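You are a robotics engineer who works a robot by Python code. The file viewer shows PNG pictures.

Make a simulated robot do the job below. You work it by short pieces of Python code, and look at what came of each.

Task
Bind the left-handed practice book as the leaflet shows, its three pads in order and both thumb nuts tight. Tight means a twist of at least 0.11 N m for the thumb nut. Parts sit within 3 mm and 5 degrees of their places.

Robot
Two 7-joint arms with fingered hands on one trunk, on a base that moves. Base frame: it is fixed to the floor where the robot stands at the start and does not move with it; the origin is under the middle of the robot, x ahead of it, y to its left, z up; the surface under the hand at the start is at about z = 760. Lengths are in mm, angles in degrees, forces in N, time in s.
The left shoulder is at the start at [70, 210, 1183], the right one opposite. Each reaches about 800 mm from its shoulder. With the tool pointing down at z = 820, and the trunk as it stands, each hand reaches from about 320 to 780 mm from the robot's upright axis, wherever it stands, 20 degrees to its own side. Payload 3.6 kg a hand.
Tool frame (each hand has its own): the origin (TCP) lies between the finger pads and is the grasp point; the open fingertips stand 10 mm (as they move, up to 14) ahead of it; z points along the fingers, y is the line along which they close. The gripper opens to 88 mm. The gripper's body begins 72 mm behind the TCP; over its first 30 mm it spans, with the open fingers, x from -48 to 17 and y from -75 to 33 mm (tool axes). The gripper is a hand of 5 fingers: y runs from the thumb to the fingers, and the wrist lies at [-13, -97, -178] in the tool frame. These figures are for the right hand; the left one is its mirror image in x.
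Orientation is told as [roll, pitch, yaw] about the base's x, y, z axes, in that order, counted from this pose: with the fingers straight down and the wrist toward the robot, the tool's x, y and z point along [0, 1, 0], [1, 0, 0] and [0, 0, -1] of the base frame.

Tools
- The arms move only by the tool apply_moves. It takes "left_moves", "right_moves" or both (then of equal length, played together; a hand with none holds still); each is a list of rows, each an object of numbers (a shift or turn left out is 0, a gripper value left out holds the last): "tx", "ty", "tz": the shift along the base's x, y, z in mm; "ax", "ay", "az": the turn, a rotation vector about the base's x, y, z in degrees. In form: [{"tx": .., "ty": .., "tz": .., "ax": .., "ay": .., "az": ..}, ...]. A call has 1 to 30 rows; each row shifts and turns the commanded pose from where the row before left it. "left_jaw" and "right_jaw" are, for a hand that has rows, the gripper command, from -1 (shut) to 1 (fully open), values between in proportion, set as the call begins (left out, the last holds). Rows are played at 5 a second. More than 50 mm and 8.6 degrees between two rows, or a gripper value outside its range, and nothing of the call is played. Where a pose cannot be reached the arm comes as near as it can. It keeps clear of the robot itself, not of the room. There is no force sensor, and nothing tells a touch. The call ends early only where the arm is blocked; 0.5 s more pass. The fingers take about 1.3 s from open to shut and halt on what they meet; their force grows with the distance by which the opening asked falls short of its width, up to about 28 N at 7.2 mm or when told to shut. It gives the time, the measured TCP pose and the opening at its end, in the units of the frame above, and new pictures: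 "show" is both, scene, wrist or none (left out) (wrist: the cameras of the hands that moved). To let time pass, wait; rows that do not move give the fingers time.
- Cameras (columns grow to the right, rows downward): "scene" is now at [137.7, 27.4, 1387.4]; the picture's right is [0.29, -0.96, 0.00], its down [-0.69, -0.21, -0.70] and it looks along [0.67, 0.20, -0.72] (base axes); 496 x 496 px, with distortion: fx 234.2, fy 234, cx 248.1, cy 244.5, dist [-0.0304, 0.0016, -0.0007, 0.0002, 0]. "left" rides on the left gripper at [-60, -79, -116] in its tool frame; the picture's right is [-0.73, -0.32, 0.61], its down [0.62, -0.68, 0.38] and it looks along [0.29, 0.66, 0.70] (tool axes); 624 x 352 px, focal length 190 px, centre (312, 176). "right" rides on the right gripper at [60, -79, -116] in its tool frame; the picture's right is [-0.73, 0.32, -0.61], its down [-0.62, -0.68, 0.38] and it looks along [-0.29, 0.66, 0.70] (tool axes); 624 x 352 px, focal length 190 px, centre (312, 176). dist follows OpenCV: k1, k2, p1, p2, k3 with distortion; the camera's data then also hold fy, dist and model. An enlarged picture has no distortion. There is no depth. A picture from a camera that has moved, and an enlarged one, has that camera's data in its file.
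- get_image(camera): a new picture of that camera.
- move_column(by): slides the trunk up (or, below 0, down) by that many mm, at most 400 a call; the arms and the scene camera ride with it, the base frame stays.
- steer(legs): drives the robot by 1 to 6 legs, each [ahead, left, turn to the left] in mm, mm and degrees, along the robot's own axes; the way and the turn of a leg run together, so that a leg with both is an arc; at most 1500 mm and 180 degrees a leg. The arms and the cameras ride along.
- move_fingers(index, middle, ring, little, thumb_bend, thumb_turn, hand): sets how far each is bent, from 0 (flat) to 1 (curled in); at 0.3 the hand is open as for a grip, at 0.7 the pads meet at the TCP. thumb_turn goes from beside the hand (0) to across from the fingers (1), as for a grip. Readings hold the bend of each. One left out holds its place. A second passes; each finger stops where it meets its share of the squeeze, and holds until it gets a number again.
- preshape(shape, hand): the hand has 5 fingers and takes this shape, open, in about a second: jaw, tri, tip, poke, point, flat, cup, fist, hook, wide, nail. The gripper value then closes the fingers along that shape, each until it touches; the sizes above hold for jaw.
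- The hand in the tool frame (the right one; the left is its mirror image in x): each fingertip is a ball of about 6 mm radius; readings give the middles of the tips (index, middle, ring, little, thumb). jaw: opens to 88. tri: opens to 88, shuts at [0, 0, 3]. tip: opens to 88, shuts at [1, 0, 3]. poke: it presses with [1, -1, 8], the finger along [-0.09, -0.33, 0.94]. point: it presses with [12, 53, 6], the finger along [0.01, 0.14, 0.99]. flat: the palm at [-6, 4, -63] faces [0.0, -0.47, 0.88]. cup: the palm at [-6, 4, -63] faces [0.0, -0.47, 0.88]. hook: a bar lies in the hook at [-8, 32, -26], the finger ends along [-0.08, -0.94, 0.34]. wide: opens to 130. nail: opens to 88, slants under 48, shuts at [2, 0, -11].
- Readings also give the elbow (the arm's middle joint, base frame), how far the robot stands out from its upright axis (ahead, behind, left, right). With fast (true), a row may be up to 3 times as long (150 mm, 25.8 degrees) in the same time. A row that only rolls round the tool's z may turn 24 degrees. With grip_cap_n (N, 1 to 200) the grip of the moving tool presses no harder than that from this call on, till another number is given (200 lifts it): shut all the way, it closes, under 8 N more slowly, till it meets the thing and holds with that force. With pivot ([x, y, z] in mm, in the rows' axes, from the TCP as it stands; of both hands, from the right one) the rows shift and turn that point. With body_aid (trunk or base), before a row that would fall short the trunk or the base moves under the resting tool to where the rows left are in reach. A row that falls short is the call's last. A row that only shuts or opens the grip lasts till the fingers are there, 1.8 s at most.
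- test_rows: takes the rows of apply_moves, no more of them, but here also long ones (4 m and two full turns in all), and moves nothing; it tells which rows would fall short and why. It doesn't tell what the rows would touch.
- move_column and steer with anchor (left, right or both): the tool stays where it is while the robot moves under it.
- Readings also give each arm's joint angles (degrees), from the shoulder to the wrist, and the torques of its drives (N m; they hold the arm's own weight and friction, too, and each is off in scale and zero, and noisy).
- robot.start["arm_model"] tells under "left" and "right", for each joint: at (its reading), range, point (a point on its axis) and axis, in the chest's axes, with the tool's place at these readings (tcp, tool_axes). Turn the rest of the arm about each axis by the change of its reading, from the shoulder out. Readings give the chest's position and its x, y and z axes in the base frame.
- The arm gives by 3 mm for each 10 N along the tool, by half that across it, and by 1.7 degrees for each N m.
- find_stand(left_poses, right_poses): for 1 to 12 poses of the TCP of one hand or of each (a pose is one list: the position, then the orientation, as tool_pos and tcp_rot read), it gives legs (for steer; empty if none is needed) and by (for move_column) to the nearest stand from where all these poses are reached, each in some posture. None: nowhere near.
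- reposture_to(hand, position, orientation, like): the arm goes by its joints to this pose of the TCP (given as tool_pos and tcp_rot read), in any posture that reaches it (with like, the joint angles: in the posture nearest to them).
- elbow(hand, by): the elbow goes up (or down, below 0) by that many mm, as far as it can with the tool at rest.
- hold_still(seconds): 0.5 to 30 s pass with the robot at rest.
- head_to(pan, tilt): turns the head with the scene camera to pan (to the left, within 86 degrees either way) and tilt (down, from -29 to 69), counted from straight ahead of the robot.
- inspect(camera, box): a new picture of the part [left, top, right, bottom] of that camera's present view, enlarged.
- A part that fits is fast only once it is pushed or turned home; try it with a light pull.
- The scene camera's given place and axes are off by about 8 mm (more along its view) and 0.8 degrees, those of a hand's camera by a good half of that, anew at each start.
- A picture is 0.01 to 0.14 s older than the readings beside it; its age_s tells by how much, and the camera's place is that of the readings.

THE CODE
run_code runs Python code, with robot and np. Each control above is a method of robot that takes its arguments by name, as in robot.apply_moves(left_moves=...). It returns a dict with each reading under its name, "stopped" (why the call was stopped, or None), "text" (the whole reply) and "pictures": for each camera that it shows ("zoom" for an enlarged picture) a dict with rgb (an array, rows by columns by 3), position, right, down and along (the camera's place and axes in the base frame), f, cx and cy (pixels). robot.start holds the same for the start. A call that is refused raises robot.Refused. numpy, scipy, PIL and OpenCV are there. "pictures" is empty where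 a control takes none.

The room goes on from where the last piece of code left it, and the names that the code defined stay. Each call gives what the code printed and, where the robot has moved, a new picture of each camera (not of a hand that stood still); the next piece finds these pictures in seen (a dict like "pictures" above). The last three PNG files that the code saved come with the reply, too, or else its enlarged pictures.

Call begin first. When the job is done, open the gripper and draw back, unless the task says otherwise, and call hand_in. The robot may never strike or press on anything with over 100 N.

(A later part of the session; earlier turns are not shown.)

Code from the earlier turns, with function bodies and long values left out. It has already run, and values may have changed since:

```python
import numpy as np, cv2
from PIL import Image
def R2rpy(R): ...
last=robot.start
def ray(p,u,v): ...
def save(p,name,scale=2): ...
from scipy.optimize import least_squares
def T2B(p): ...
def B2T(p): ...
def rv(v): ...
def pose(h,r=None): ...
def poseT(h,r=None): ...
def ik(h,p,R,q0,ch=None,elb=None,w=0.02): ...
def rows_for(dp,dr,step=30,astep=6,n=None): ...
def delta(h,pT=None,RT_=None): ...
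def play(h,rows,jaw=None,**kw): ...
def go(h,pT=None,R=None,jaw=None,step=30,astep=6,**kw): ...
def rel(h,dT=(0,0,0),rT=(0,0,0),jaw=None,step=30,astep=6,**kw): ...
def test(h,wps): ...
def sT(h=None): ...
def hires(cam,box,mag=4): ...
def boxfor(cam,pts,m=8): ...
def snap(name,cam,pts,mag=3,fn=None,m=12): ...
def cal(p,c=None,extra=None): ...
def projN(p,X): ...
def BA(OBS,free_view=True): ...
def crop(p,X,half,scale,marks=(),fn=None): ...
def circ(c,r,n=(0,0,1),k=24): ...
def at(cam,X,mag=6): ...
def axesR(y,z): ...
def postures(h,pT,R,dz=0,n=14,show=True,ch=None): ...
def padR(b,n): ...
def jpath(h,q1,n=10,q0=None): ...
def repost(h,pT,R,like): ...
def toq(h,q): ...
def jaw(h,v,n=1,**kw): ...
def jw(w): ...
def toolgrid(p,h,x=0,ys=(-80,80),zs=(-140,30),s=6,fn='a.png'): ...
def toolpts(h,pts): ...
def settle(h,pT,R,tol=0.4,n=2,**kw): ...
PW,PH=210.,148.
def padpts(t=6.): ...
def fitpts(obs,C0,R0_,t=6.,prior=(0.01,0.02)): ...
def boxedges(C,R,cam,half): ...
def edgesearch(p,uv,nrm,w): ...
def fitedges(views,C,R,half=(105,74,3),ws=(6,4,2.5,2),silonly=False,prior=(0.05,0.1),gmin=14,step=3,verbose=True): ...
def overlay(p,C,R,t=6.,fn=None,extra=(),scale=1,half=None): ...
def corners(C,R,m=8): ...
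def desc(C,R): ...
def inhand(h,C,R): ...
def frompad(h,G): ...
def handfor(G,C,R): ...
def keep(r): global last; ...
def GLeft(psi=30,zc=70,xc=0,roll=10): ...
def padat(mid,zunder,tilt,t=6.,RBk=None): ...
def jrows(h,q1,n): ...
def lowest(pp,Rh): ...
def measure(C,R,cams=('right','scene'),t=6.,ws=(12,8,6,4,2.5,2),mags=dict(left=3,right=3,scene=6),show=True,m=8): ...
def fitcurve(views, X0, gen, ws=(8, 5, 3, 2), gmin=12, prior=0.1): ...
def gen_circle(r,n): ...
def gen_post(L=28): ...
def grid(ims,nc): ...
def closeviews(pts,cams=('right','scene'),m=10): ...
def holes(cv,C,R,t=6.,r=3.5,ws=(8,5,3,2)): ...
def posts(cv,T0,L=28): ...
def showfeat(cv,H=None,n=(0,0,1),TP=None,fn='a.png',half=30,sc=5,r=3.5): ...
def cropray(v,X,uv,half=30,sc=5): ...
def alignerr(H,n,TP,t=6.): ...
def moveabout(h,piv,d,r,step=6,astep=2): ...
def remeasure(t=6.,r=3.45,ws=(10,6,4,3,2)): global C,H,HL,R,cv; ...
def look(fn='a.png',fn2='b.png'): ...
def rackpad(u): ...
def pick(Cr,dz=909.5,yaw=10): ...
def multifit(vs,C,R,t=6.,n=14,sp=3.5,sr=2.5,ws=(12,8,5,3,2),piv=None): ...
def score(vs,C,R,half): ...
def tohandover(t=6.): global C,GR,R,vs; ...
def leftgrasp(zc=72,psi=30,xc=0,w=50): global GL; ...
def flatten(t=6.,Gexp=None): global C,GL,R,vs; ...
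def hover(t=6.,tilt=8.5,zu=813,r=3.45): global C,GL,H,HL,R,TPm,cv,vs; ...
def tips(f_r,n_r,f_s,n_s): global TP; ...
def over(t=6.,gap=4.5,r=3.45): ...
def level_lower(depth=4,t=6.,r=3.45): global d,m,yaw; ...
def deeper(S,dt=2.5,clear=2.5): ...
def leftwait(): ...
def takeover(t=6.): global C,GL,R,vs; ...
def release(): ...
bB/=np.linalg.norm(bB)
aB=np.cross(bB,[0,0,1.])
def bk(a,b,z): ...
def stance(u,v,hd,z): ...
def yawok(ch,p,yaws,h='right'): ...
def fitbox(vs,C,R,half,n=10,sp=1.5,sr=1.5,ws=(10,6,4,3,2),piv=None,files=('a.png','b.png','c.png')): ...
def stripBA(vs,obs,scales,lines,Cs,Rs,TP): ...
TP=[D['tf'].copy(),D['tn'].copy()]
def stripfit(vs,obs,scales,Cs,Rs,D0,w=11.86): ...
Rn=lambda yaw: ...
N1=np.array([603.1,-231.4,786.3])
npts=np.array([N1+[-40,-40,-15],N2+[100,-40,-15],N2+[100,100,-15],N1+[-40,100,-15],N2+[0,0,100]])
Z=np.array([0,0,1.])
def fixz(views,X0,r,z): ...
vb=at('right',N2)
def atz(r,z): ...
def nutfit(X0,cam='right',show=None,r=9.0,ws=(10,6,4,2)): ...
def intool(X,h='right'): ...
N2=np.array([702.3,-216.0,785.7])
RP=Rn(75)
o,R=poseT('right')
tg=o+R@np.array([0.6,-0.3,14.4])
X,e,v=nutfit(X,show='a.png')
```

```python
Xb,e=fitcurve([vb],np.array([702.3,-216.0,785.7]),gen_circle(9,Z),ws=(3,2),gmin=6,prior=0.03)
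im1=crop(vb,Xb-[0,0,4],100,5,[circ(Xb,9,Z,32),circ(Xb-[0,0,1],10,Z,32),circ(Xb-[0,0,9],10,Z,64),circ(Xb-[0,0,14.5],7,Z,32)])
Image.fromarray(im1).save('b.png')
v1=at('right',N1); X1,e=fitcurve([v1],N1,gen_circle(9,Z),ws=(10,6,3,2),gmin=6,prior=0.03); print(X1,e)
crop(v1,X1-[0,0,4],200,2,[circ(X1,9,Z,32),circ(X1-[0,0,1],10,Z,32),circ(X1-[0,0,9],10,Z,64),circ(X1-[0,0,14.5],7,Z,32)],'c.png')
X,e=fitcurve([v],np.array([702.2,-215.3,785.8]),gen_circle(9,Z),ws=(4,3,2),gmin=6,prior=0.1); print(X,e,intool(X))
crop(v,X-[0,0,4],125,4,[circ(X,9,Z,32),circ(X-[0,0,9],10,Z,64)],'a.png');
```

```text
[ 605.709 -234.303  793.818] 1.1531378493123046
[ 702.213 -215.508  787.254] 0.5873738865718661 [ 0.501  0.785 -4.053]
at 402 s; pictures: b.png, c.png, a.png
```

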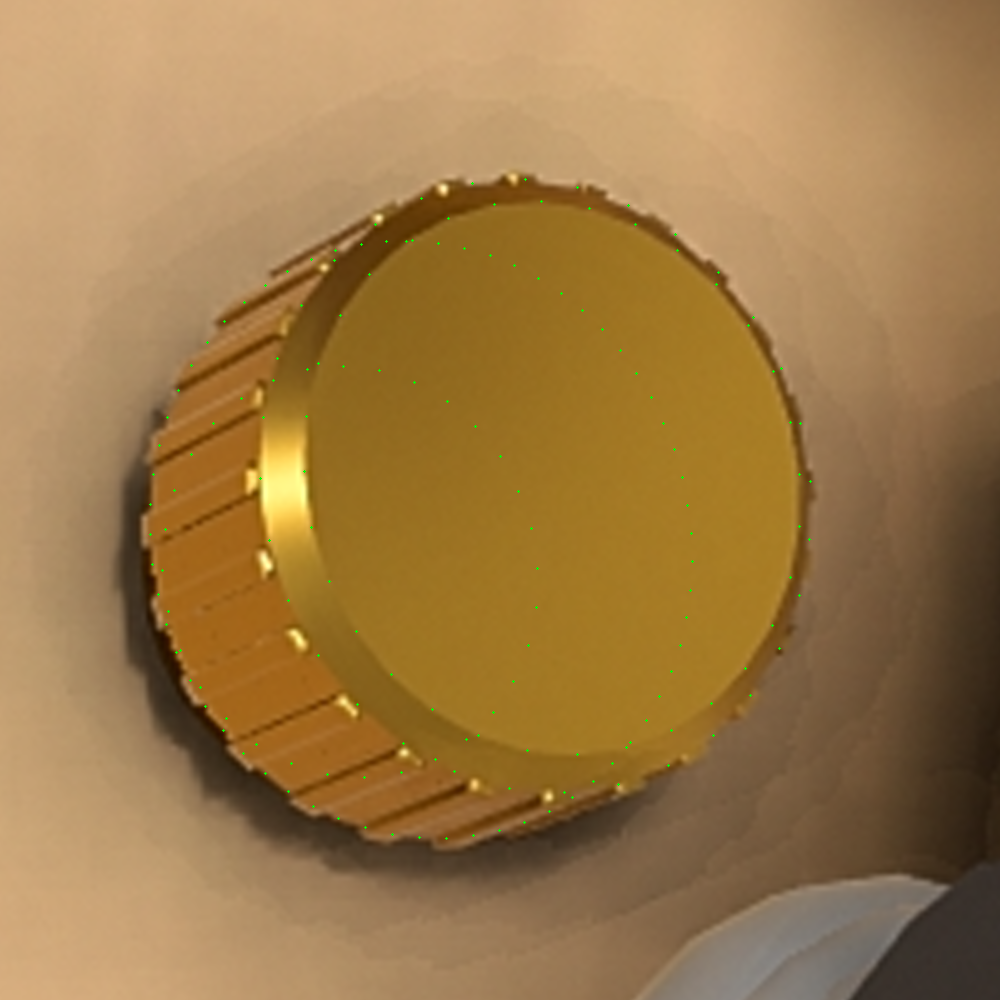

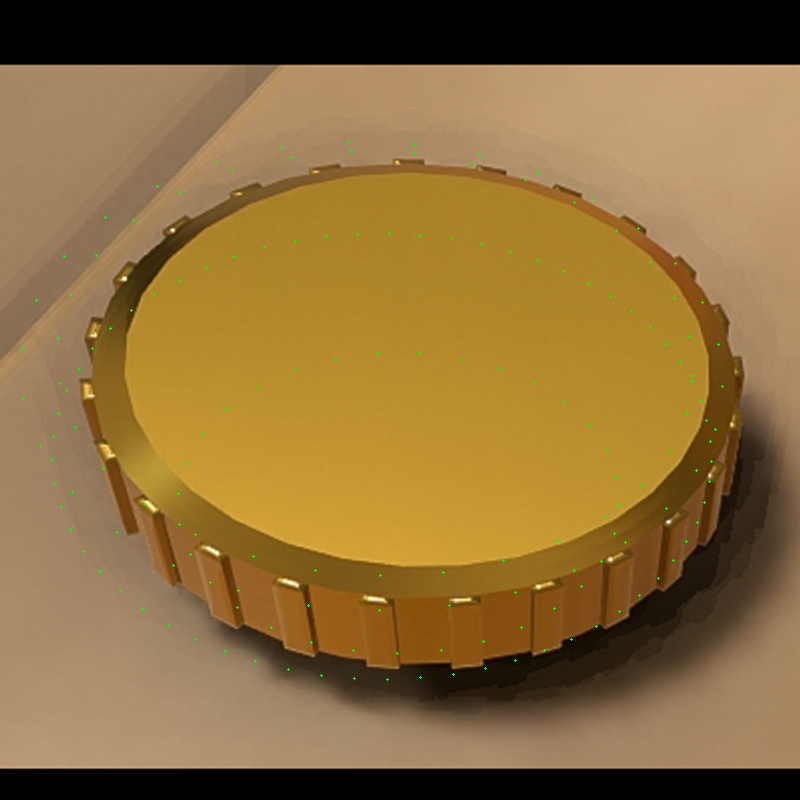

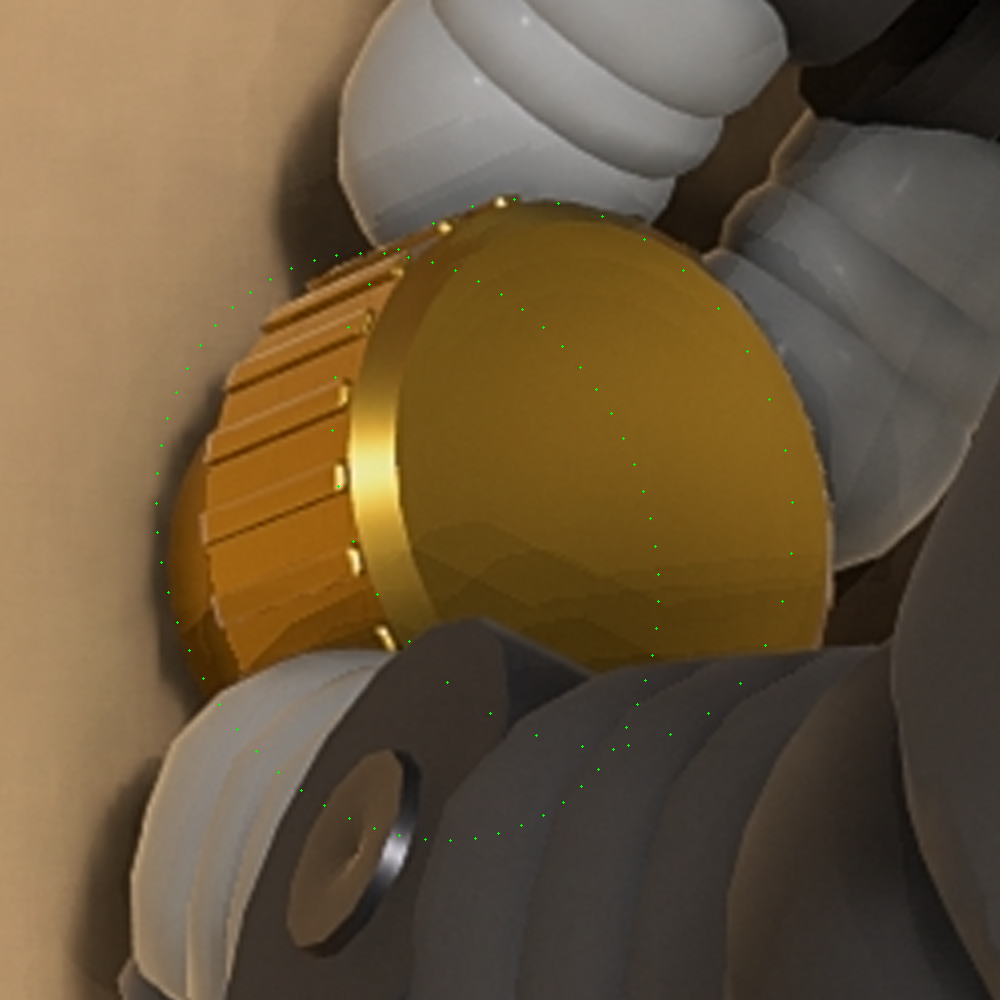

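```python
def cropuv(v,X,uv,half,sc):
    u0,v0=projN(cal(v),X)[0]; return np.array(uv,float)/sc+[u0-half,v0-half]
def ribfit(v,Xc,half,sc,tops,bots,circp,X0,geo=(10.15,1.1,10.25,9.0),freegeo=False,upright=False):
    q=cal(v); kt=np.array([t[0] for t in tops]); kb=np.array([t[0] for t in bots])
    ut=cropuv(v,Xc,[t[1:] for t in tops],half,sc); ub=cropuv(v,Xc,[t[1:] for t in bots],half,sc); uc=cropuv(v,Xc,circp,half,sc)
    d=q['position']-X0; a0=np.arctan2(d[1],d[0])
    def f(x):
        Rr=rv([x[3],x[4],0]); g=x[6:10] if freegeo else geo
        P=lambda k,r,dz: x[:3]+np.stack([r*np.cos(a0+np.radians(x[5]+15*k)),r*np.sin(a0+np.radians(x[5]+15*k)),-dz+0*k],1)@Rr.T
        res=[(projN(q,P(kt,g[0],g[1]))-ut).ravel(),(projN(q,P(kb,g[2],g[3]))-ub).ravel()]
        n=Rr@Z; rs=[]
        for u in uc:
            o,dd=ray(q,*u); p=o+dd*((x[:3]-o)@n)/(dd@n); rs.append((np.linalg.norm(p-x[:3])-9)*7)
        return np.r_[np.concatenate(res),rs,(x[3:5]*(10 if upright else 0.01))]
    x0=np.r_[X0,0,0,0,geo] if freegeo else np.r_[X0,0,0,0]
    s=least_squares(f,x0,loss='soft_l1'); return s.x,np.sqrt(np.mean(s.fun**2))
tops=[(0,252,480),(1,265,562),(2,297,638),(3,347,707),(4,407,755),(5,476,786),(6,548,797),(-1,259,397),(-2,286,325),(-3,324,266),(-4,378,218),(-5,443,189),(-6,513,179)]
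bots=[(0,145,528),(1,157,612),(2,188,692),(3,235,757),(4,300,805),(5,368,835),(6,445,847),(-1,152,452),(-2,177,385),(-3,220,322),(-4,272,274)]
cp=[(307,470),(330,580),(440,718),(585,756),(740,678),(799,490),(748,322),(540,202),(370,272)]
x,e=ribfit(vb,Xb-[0,0,4],100,5,tops,bots,cp,Xb,freegeo=True,upright=True); print(x,e); GEO=x[6:]
tops=[(0,340,477),(1,355,560),(2,384,636),(-1,345,392),(-2,368,318),(-3,399,272),(-4,445,228),(-5,500,203)]
bots=[(0,203,530),(1,215,608),(-1,207,455),(-2,226,385),(-3,264,325),(-4,308,285)]
cp=[(397,470),(402,380),(412,560),(830,520),(800,385),(740,290),(660,230),(828,620)]
x,e=ribfit(v,X-[0,0,4],125,4,tops,bots,cp,X,geo=GEO); print(x,e,intool(x[:3]))
```

```text
[ 702.154 -216.131  786.014   -0.015    0.006  -22.713    9.975    1.716   10.097    9.234] 0.47850762760651194
[ 704.177 -215.339  787.443    0.613    2.904  -23.003] 0.7238330629292565 [-1.352  1.456 -4.245]
at 402 s; pictures: none, as the robot has not moved
```

```python
jaw('right',jw(30),n=3)
rel('right',(0.3,0,2.2)); print(poseT('right')[0])
v0=at('right',N2); X0=np.array([702.6,-215.6,785.8])
X,e=fitcurve([v0],X0,gen_circle(9,Z),ws=(5,3,2),gmin=6,prior=0.05); print(X,e,intool(X))
crop(v0,X0-[0,0,4],125,4,[circ(X,9,Z,32)],'a.png');
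```

```text
[ 702.388 -215.545  785.8  ]
[ 698.721 -217.666  791.483] 0.5736153999260968 [ 2.994 -2.998 -5.683]
at 405 s; pictures: scene, right, a.png
```

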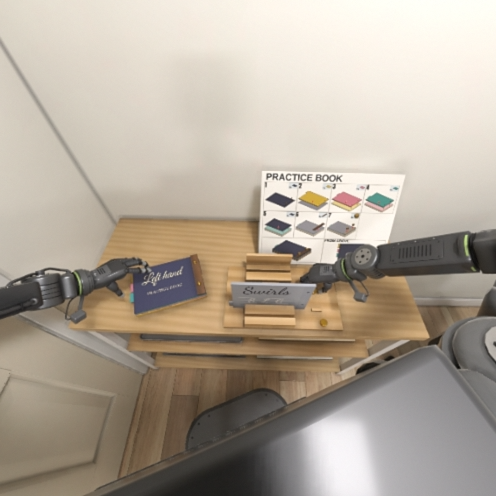

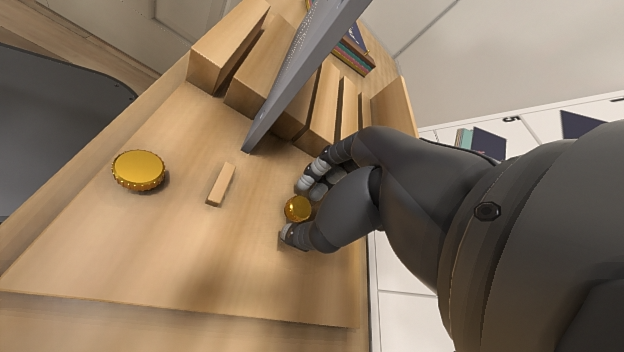

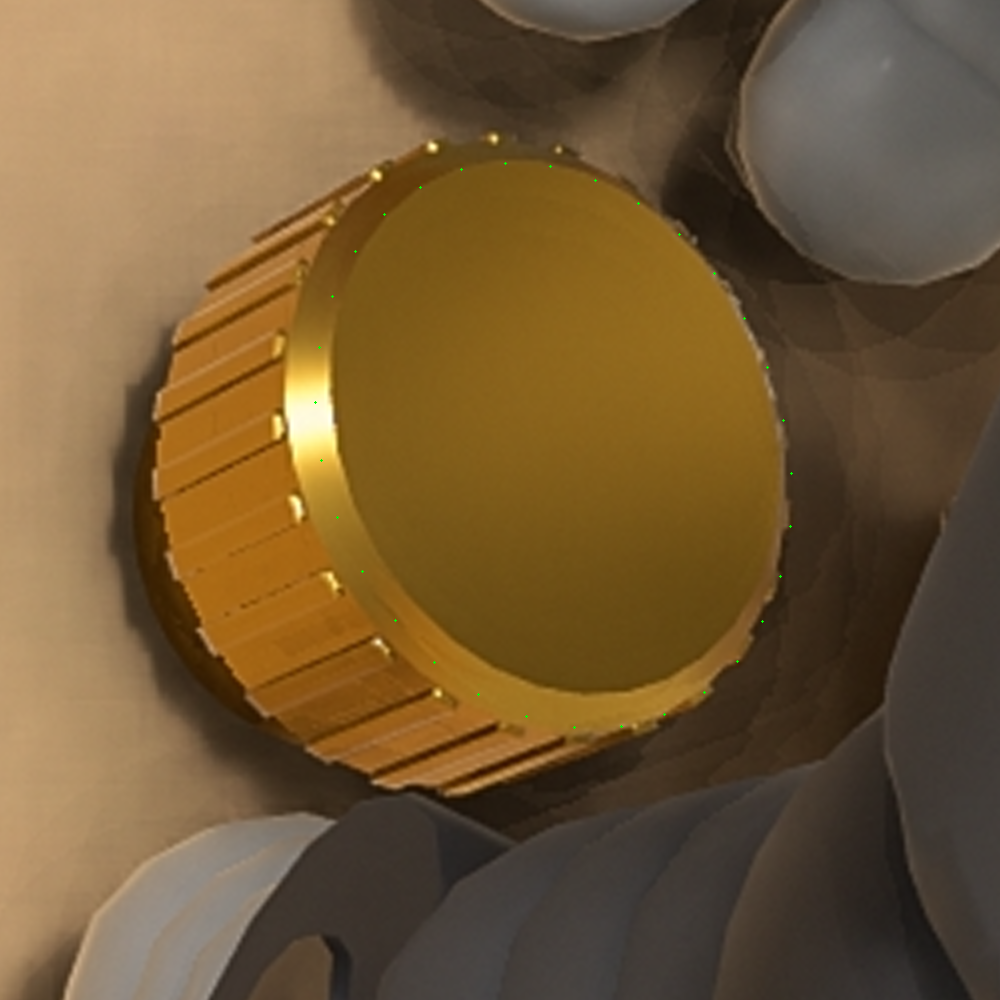

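```python
from scipy.ndimage import map_coordinates, gaussian_filter
from scipy.optimize import minimize
def nutmodel(X,campos,n=Z):
    d=campos-X; e1=d-n*(d@n); e1/=np.linalg.norm(e1); e2=np.cross(n,e1); P=[];T=[]
    for r,dz,a0,a1,m in ((9.0,0,-180,170,36),(10.0,1.1,-70,70,15),(10.1,9.2,-75,75,16),(10.0,1.2,110,250,12)):
        a=np.radians(np.linspace(a0,a1,m)); P.append(X+r*(np.outer(np.cos(a),e1)+np.outer(np.sin(a),e2))-dz*n); T.append(np.outer(-np.sin(a),e1)+np.outer(np.cos(a),e2))
    return np.vstack(P),np.vstack(T)
def nutfit2(views,X0,span=2.5,zspan=0,tilt=False,show=None,half=125,sc=3,sig=(3,1.5)):
    if isinstance(views,dict): views=[views]
    X0=np.array(X0,float); qs=[cal(v) for v in views]
    def mk(s):
        G=[]
        for v in views:
            im=cv2.GaussianBlur(v['rgb'].astype(np.float32),(0,0),s); G.append((cv2.Sobel(im,cv2.CV_32F,1,0)/8*s,cv2.Sobel(im,cv2.CV_32F,0,1)/8*s))
        return G
    def score(x,G):
        n=rv([x[3],x[4],0])@Z; s=0
        for q,(gx,gy) in zip(qs,G):
            P,T=nutmodel(x[:3],q['position'],n); uv=projN(q,P); d=projN(q,P+0.1*T)-uv; d/=np.linalg.norm(d,axis=1)[:,None]
            m=uv.astype(np.float32)[None]; ax=cv2.remap(gx,m,None,cv2.INTER_LINEAR)[0]; ay=cv2.remap(gy,m,None,cv2.INTER_LINEAR)[0]
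            g=np.linalg.norm(-ax*d[:,1:2]+ay*d[:,0:1],axis=1); s+=np.mean(g/(g+10))
        return s/len(qs)
    G=mk(sig[0]); c=[]
    for dz in (np.arange(-zspan,zspan+.01,1.0) if zspan else [0]):
        for dx in np.arange(-span,span+.01,0.5):
            for dy in np.arange(-span,span+.01,0.5):
                x=np.r_[X0+[dx,dy,dz],0,0]; c.append((score(x,G),x))
    c.sort(key=lambda t:-t[0]); G=mk(sig[1]); best=None
    idx=[0,1]+([2] if zspan else [])+([3,4] if tilt else [])
    for s,x in c[:6]:
        def f(y):
            xx=x.copy(); xx[idx]=y; return -score(xx,G)
        y0=x[idx]; S=np.vstack([y0,y0+np.diag([0.3 if i<3 else 1.5 for i in idx])])
        r=minimize(f,y0,method='Nelder-Mead',options=dict(initial_simplex=S,xatol=0.02,fatol=1e-4,maxfev=400)); xx=x.copy(); xx[idx]=r.x
        if best is None or r.fun<best[0]: best=(r.fun,xx)
    x=best[1]
    if show:
        Image.fromarray(np.hstack([crop(v,x[:3]-[0,0,4],half,sc,[nutmodel(x[:3],q['position'],rv([x[3],x[4],0])@Z)[0]]) for v,q in zip(views,qs)])).save(show)
    return x,-best[0]
x,s=nutfit2(v0,X0,show='a.png'); print(x,s,intool(x[:3]))
x,s=nutfit2(v0,X0,zspan=3,tilt=True); print(x,s,intool(x[:3]))
x,s=nutfit2(v,[704,-215,787],zspan=3,tilt=True,show='b.png'); print(x,s)
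```

```text
[ 702.147 -214.084  785.8      0.       0.   ] 0.6532220026224287 [ 0.611  1.349 -0.   ]
[ 702.243 -213.991  785.616   -0.276   -0.586] 0.656581839012763 [0.542 1.464 0.184]
[ 704.835 -214.914  786.296    1.271    3.001] 0.4597148609326016
at 405 s; pictures: a.png, b.png
```

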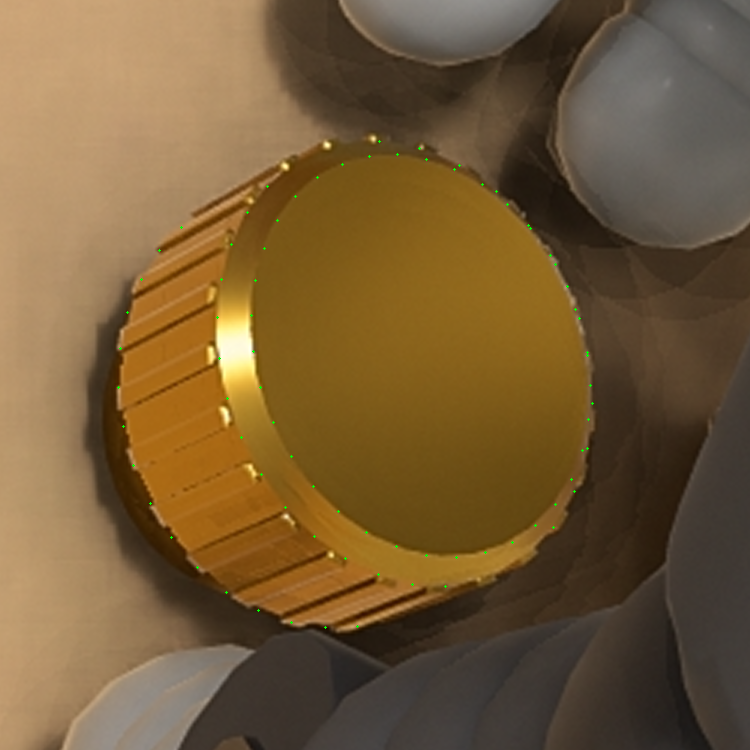

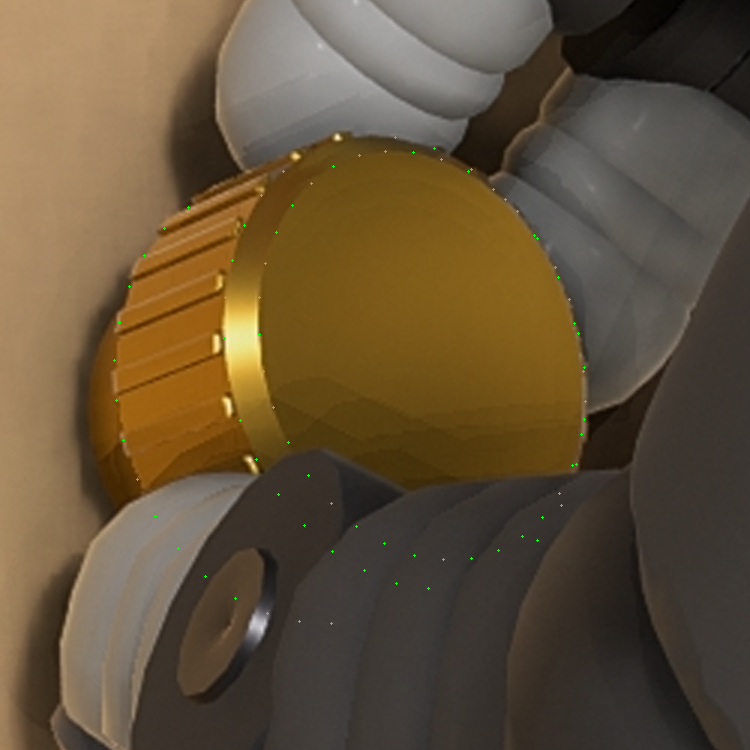

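```python
o,R=poseT('right'); rel('right',R@np.array([1.5,0,0.8])); print(poseT('right')[0]-o, (poseT('right')[0]-o)@R)
v0=at('right',N2); x,s=nutfit2(v0,[702.2,-214.1,785.7],span=2); print(x,s,intool(x[:3]))
jaw('right',-1,n=4,grip_cap_n=10); print(last['right_grip_width'],last['right_fingertips'])
v=at('right',N2); x,s=nutfit2(v,x[:3],span=2,zspan=2,tilt=True,show='a.png'); print(x,s,intool(x[:3]))
```

```text
[-1.333 -0.391 -2.   ] [ 1.186 -0.723  2.   ]
[ 701.316 -214.833  785.7      0.       0.   ] 0.6391668934031932 [ 0.037  1.133 -1.9  ]
14.2 [[6.9, 11.4, 2.6], [-8.4, 11.9, 3.0], [-20.2, -7.0, -52.6], [-30.0, -6.5, -57.2], [-0.2, -12.6, 1.8]]
[ 701.43  -214.524  785.896   -1.037   -0.516] 0.4564571636438277 [ 0.006  1.361 -2.096]
at 407 s; pictures: scene, right, a.png
```

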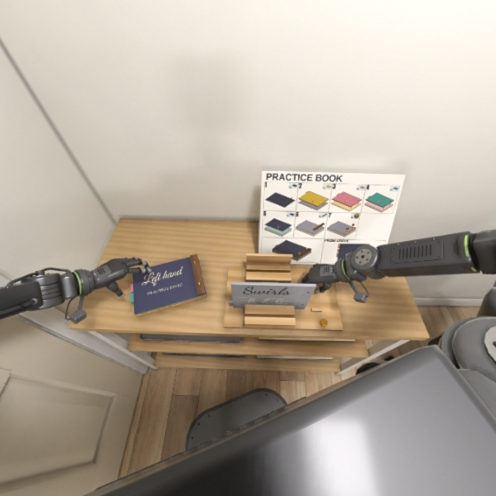

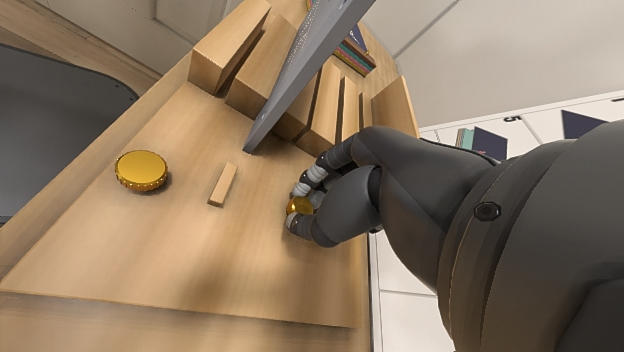

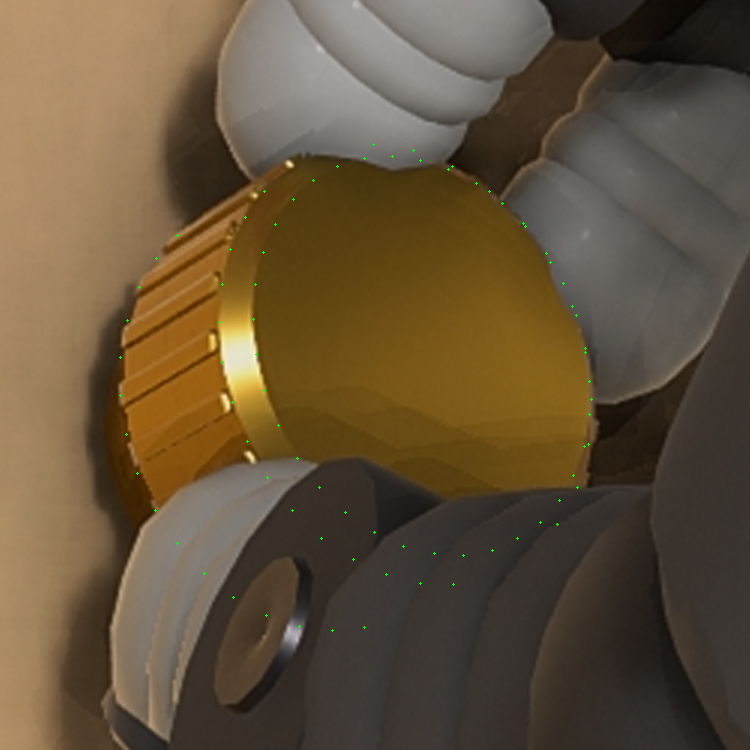

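```python
rel('right',(0,0,24),step=6)
def held(show='a.png',g=(0,1.3,-2.1),cams=('right',),**kw):
    o,R=poseT('right'); X0=o+R@np.array(g); vs=[at(c,X0) for c in cams]
    x,s=nutfit2(vs,X0,span=1.5,zspan=2,tilt=True,show=show,**kw); n=rv([x[3],x[4],0])@Z
    print('nut',np.round(x,2),'s %.2f'%s,'in tool',np.round(intool(x[:3]),2),'axis in tool',np.round(np.degrees((n@R)[:2]),1),'w',last['right_grip_width']); return x,vs
x,vs=held()
rel('right',(0,-8,60),step=15); rel('right',(0,0,100),step=25)
x,vs=held('b.png'); print(poseT('right')[0])
```

```text
nut [ 700.61 -214.49  809.93   -4.15   -1.61] s 0.45 in tool [ 1.92  1.96 -1.33] axis in tool [2.7 3.6] w 14.2
nut [ 703.64 -222.27  968.74    0.55    0.12] s 0.50 in tool [-2.17  2.92  0.86] axis in tool [-0.3 -0.5] w 14.1
[ 700.785 -224.523  969.6  ]
at 412 s; pictures: scene, right, a.png, b.png
```

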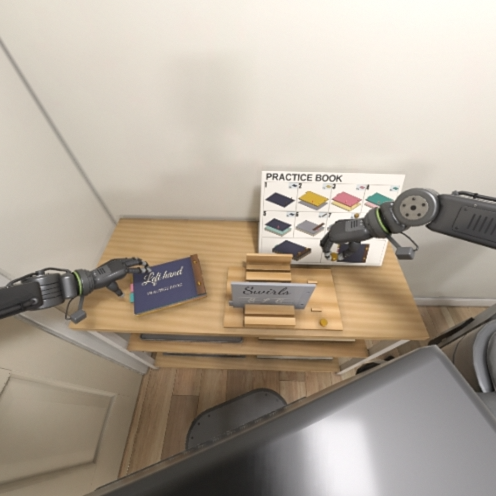

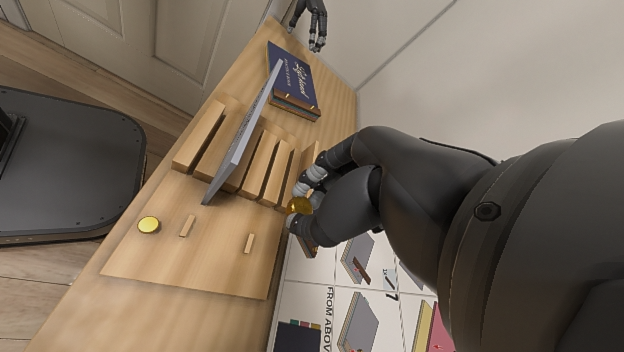

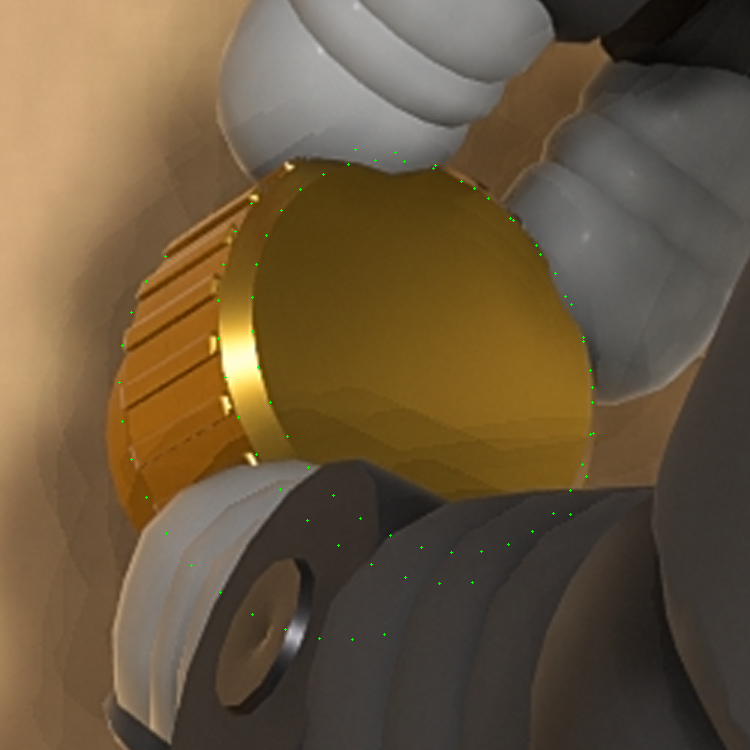

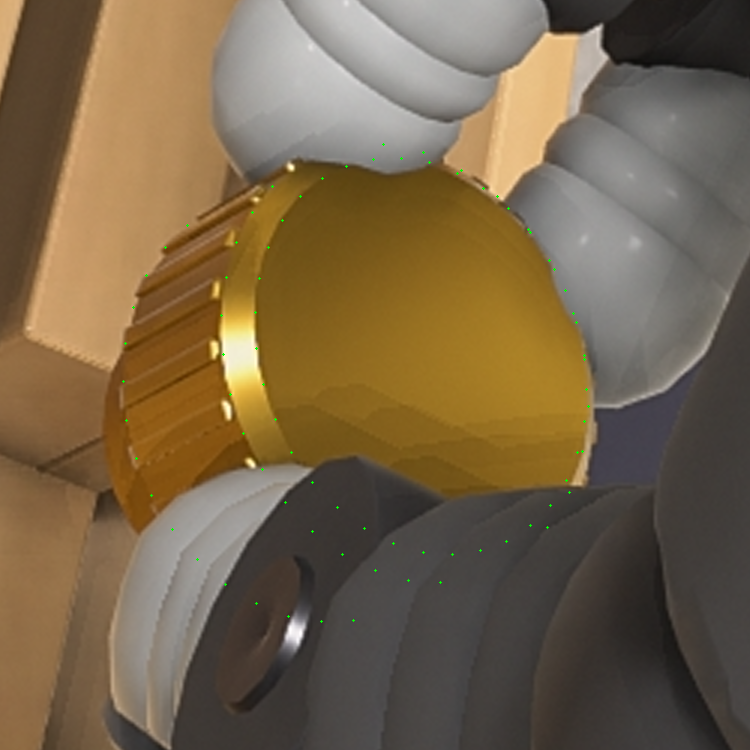

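```python
GN=np.array([0,1.3,-2.1])
RP=Rn(80)
go('right',np.array([740,60,969.]),RP,step=30); print(last['right_joint angles'], B2T(np.array(last['right_elbow'])))
go('right',np.array([786,157,900.]),RP,step=25); print(last['right_joint angles'], B2T(np.array(last['right_elbow'])))
go('right',np.array([786,157,840.]),RP,step=15); print(last['right_joint angles'], B2T(np.array(last['right_elbow'])))
print(last["right joints allow a turn about the tool's z of"])
pp_=np.array([TP[0]+[0,0,50],TP[0]+[0,0,-20],TP[1]+[0,0,-20],TP[1]+[0,0,20]])
vl=snap('x','left',pp_,5,'a.png'); vr=snap('y','right',pp_,4,'b.png'); vsn=snap('z','scene',pp_,6,'c.png')
```

```text
[85.0, 47.5, -102.2, 107.0, 79.5, -38.6, 4.0] [ 670.45  -308.804 1220.8  ]
[77.3, 26.0, -101.3, 77.3, 86.9, -34.5, -7.8] [ 683.946 -201.401 1179.7  ]
[70.8, 21.5, -102.2, 67.7, 89.4, -29.4, -15.0] [ 673.203 -181.538 1144.7  ]
[0.0, 0.0]
at 418 s; pictures: scene, right, a.png, b.png, c.png
```

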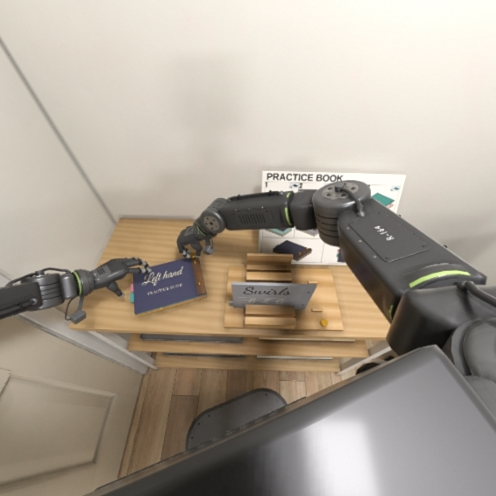

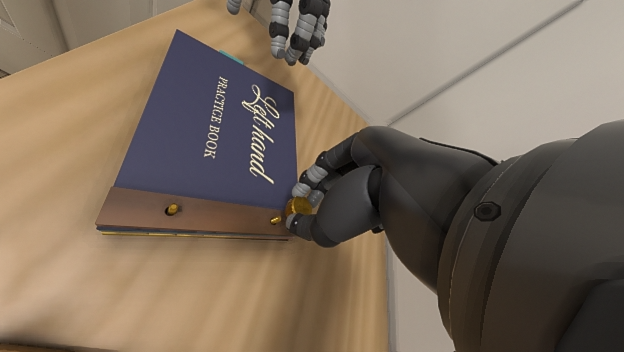

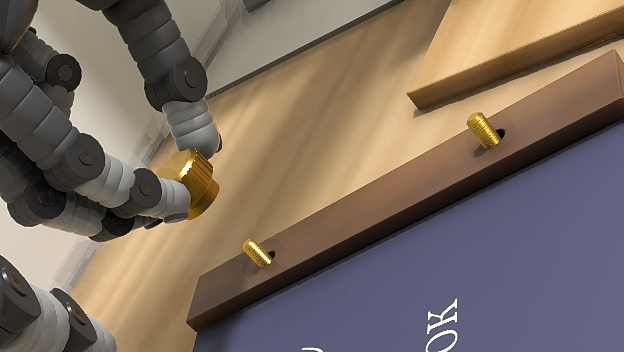

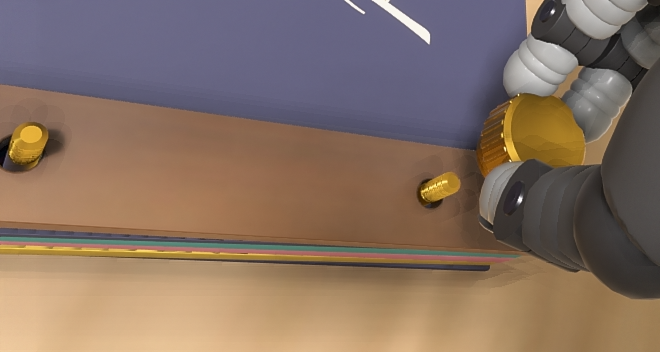

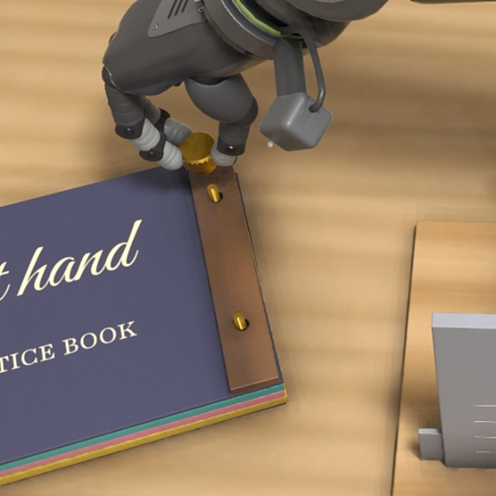

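```python
print(PW,PH)
cn_=[bk(-105,-74,775),bk(105,-74,775),bk(-105,74,775),bk(105,74,775)]; print(np.round(cn_))
v1=at('left',cn_[0],4); save(v1,'a.png',2)
v2=at('left',cn_[1],6); save(v2,'b.png',2)
v3=snap('z','scene',np.array(cn_),6,'c.png')
```

```text
210.0 148.0
[[617. 311. 775.]
 [683. 112. 775.]
 [757. 358. 775.]
 [823. 158. 775.]]
at 418 s; pictures: a.png, b.png, c.png
```

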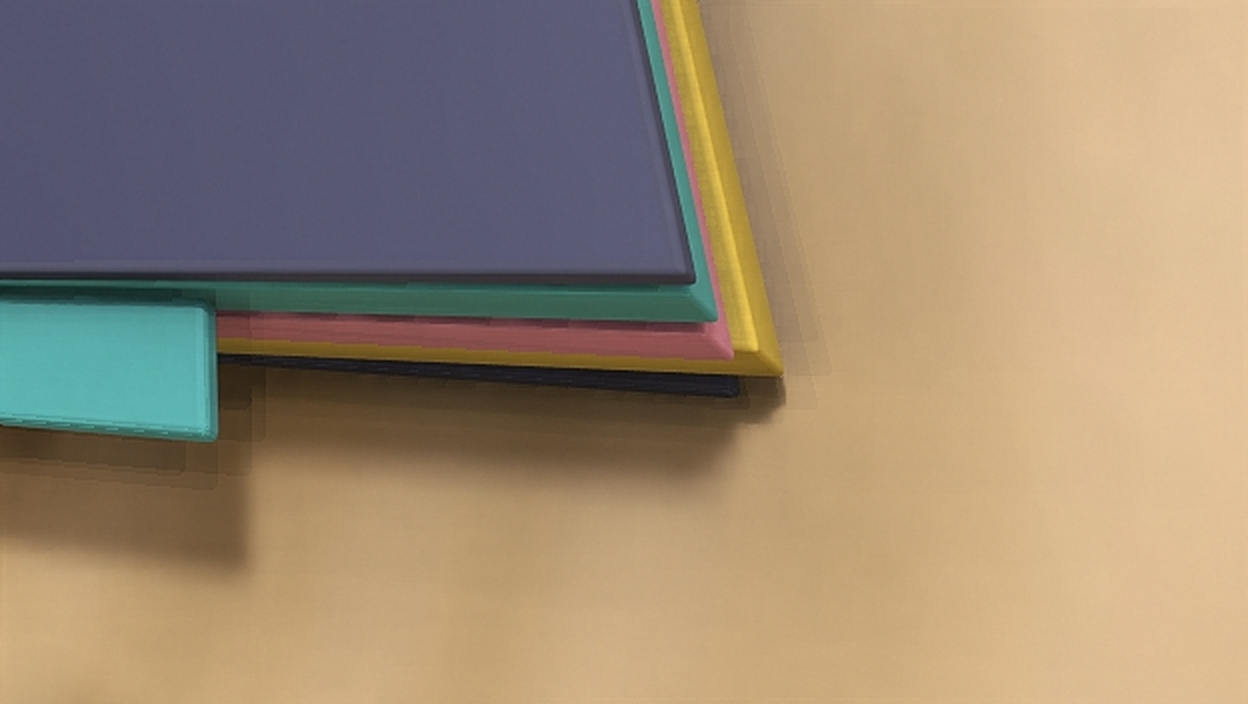

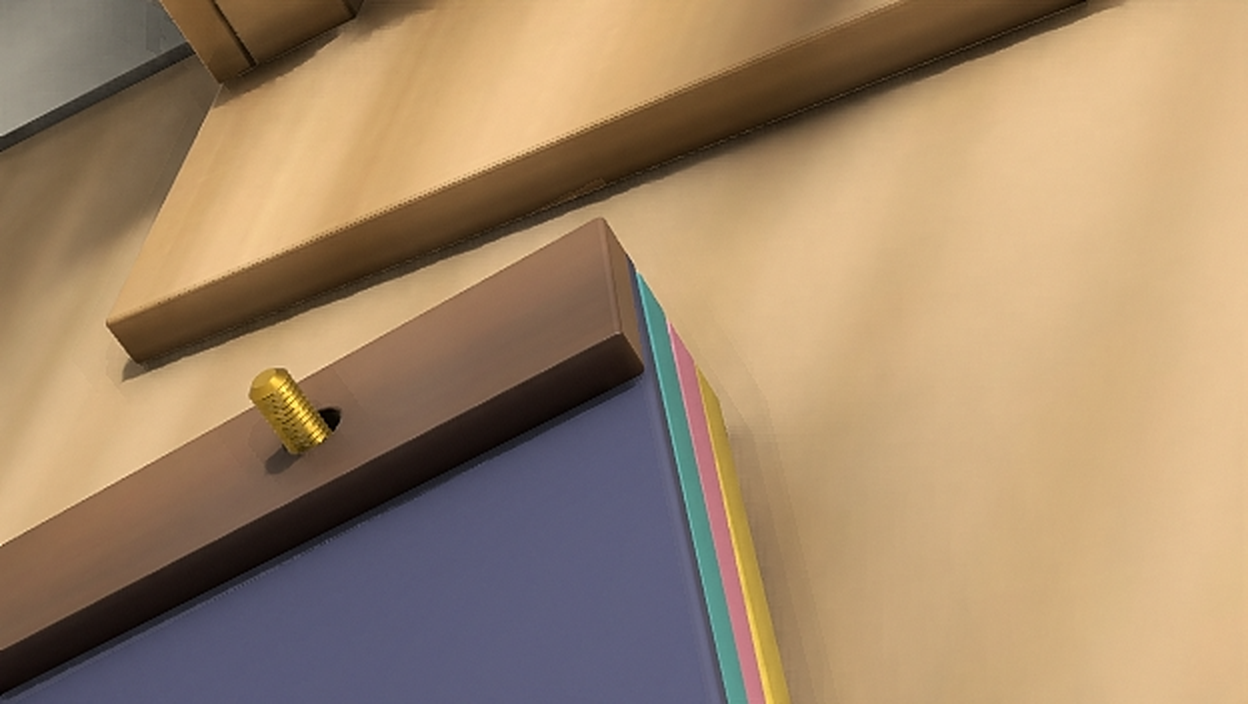

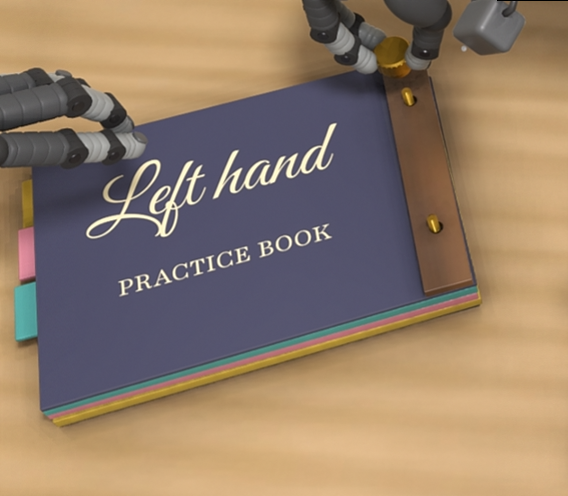

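```python
def tobk(X): d=X-bk(0,0,0); return np.array([d@aB,d@bB,X[2]])
q=cal(v1)
for nme,uv,z in [('cover',(694,281),781.5),('teal',(717,320),775.5),('pink',(733,358),769.5),('yel',(782,376),763.5),('back',(739,395),761)]:
    print(nme,np.round(tobk(atz(ray(q,uv[0]/2,uv[1]/2),z)),1))
q=cal(v2)
for nme,uv,z in [('strip top',(603,217),790),('strip top in',(620,333),790),('strip bot',(644,369),784),('teal top',(636,270),781.5),('pink top',(668,322),775.5),('yel top',(694,362),769.5)]:
    print(nme,np.round(tobk(atz(ray(q,uv[0]/2,uv[1]/2),z)),1))
print(tobk(TP[0]),tobk(TP[1]))
```

```text
cover [-99.9 -79.7 781.5]
teal [-100.9  -79.2  775.5]
pink [-101.9  -78.2  769.5]
yel [-101.4  -80.   763.5]
back [-102.4  -75.9  761. ]
strip top [108.9 -75.7 790. ]
strip top in [ 85.5 -75.6 790. ]
strip bot [ 86.6 -75.4 784. ]
teal top [109.8 -75.5 781.5]
pink top [106.6 -76.1 775.5]
yel top [106.  -76.3 769.5]
[ 93.446  38.449 801.975] [ 93.661 -41.551 802.237]
at 418 s; pictures: none, as the robot has not moved
```

```python
print(fitcurve([at('right',TP[0]),at('left',TP[0])],TP[0],gen_post(11)))
go('right',TP[0]+[0,0,10+14.4]-RP@GN,RP,step=6); print(poseT('right')[0])
o,R=poseT('right'); XN=o+R@GN
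def three(X,cams=('right','left','scene'),half=(150,75,40),sc=(2,4,7.5),marks=(),fn='a.png'):
    vs=[at(c,X) for c in cams]
    Image.fromarray(np.hstack([crop(v,X,h_,s_,marks) for v,h_,s_ in zip(vs,half,sc)])).save(fn); return vs
XM=(XN+TP[0])/2
vs=three(XM,marks=[circ(XN,9,Z,24),circ(XN-[0,0,14.4],7,Z,24),circ(TP[0]-[0,0,1],2.5,Z,12)])
```

```text
(array([786.252, 158.299, 800.372]), 0.5949868143440729)
[785.853 158.353 822.9  ]
at 419 s; pictures: scene, right, a.png
```

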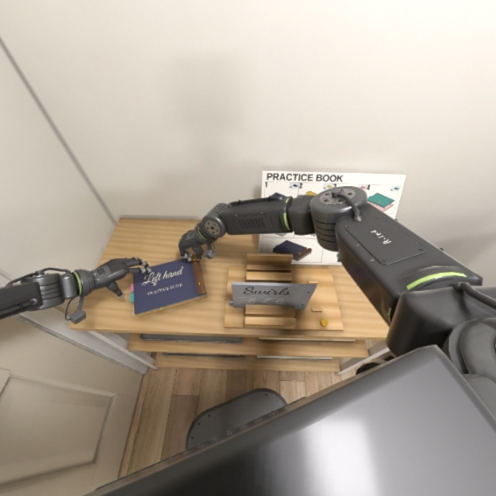

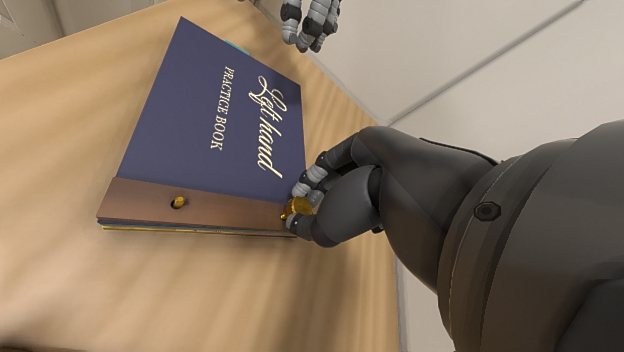

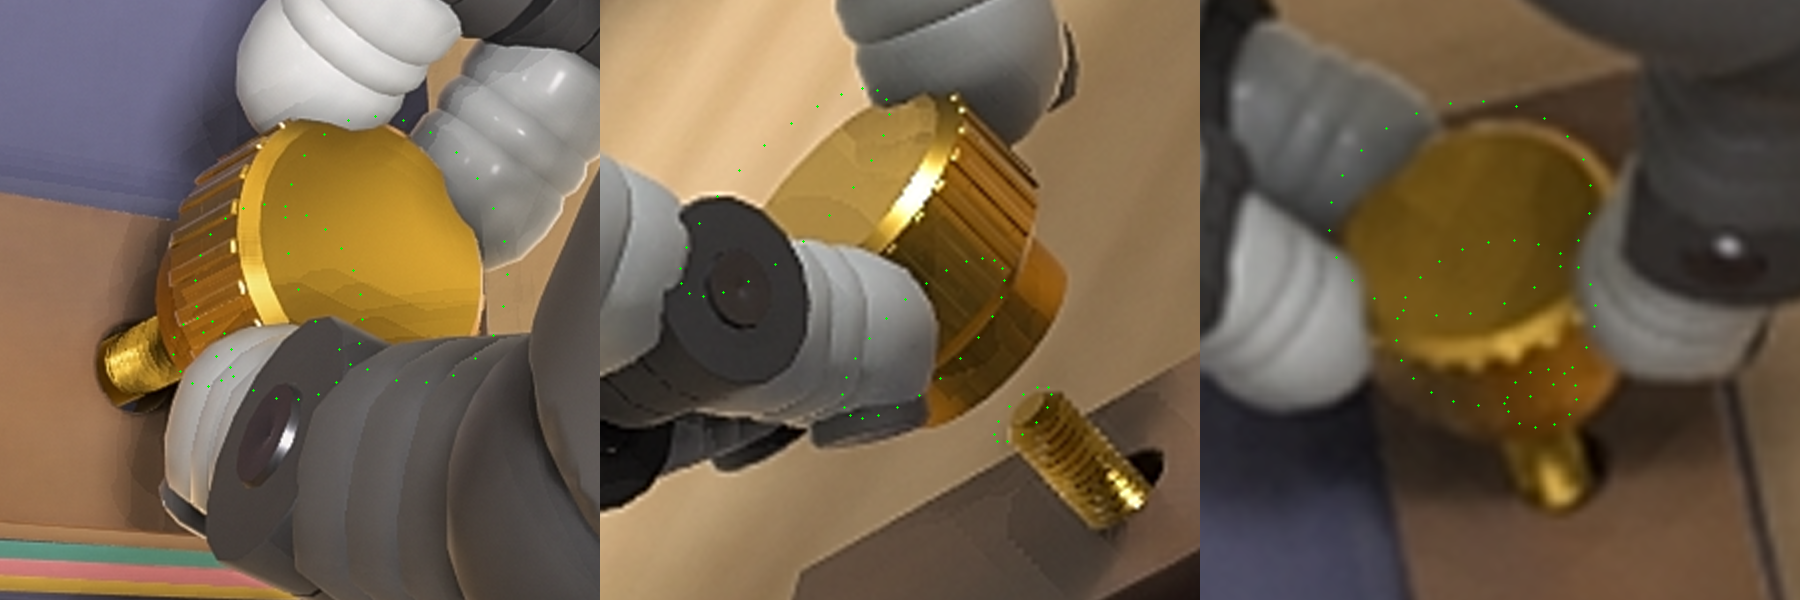

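```python
print(last['right_fingertips'],last['right_grip_width'],last['right_bend'])
for vv in (v,vs[0]):
    o,R=poseT('right',vv['rd']); print(np.round((vv['position']-o)@R,2),np.round(vv['along']@R,4),vv['rd']['right_fingertips'], vv['f'],vv['cx'],vv['cy'])
ims=[]
for vv in (v,vs[0]):
    o,R=poseT('right',vv['rd']); ims.append(crop(vv,o,150,2,[o+np.array(vv['rd']['right_fingertips'])@R.T,circ(o+R@GN,9,Z,24)]))
Image.fromarray(np.hstack(ims)).save('a.png')
```

```text
[[8.4, 10.4, 2.8], [-6.6, 12.2, 2.8], [-21.5, -3.4, -54.7], [-30.6, -5.1, -58.7], [0.4, -13.8, 2.4]] 12.9 [0.65, 0.65, 1.0, 1.0, 0.63, 1.0]
[  60.29  -79.47 -117.69] [-0.291  0.658  0.695] [[6.9, 11.4, 2.6], [-8.4, 11.9, 3.0], [-20.2, -7.0, -52.6], [-30.0, -6.5, -57.2], [-0.2, -12.6, 1.8]] 1141.9 312.0 -40.0
[  61.36  -79.92 -117.56] [-0.289  0.657  0.697] [[8.4, 10.4, 2.8], [-6.6, 12.2, 2.8], [-21.5, -3.4, -54.7], [-30.6, -5.1, -58.7], [0.4, -13.8, 2.4]] 1141.9 360.0 -52.0
at 419 s; pictures: a.png
```

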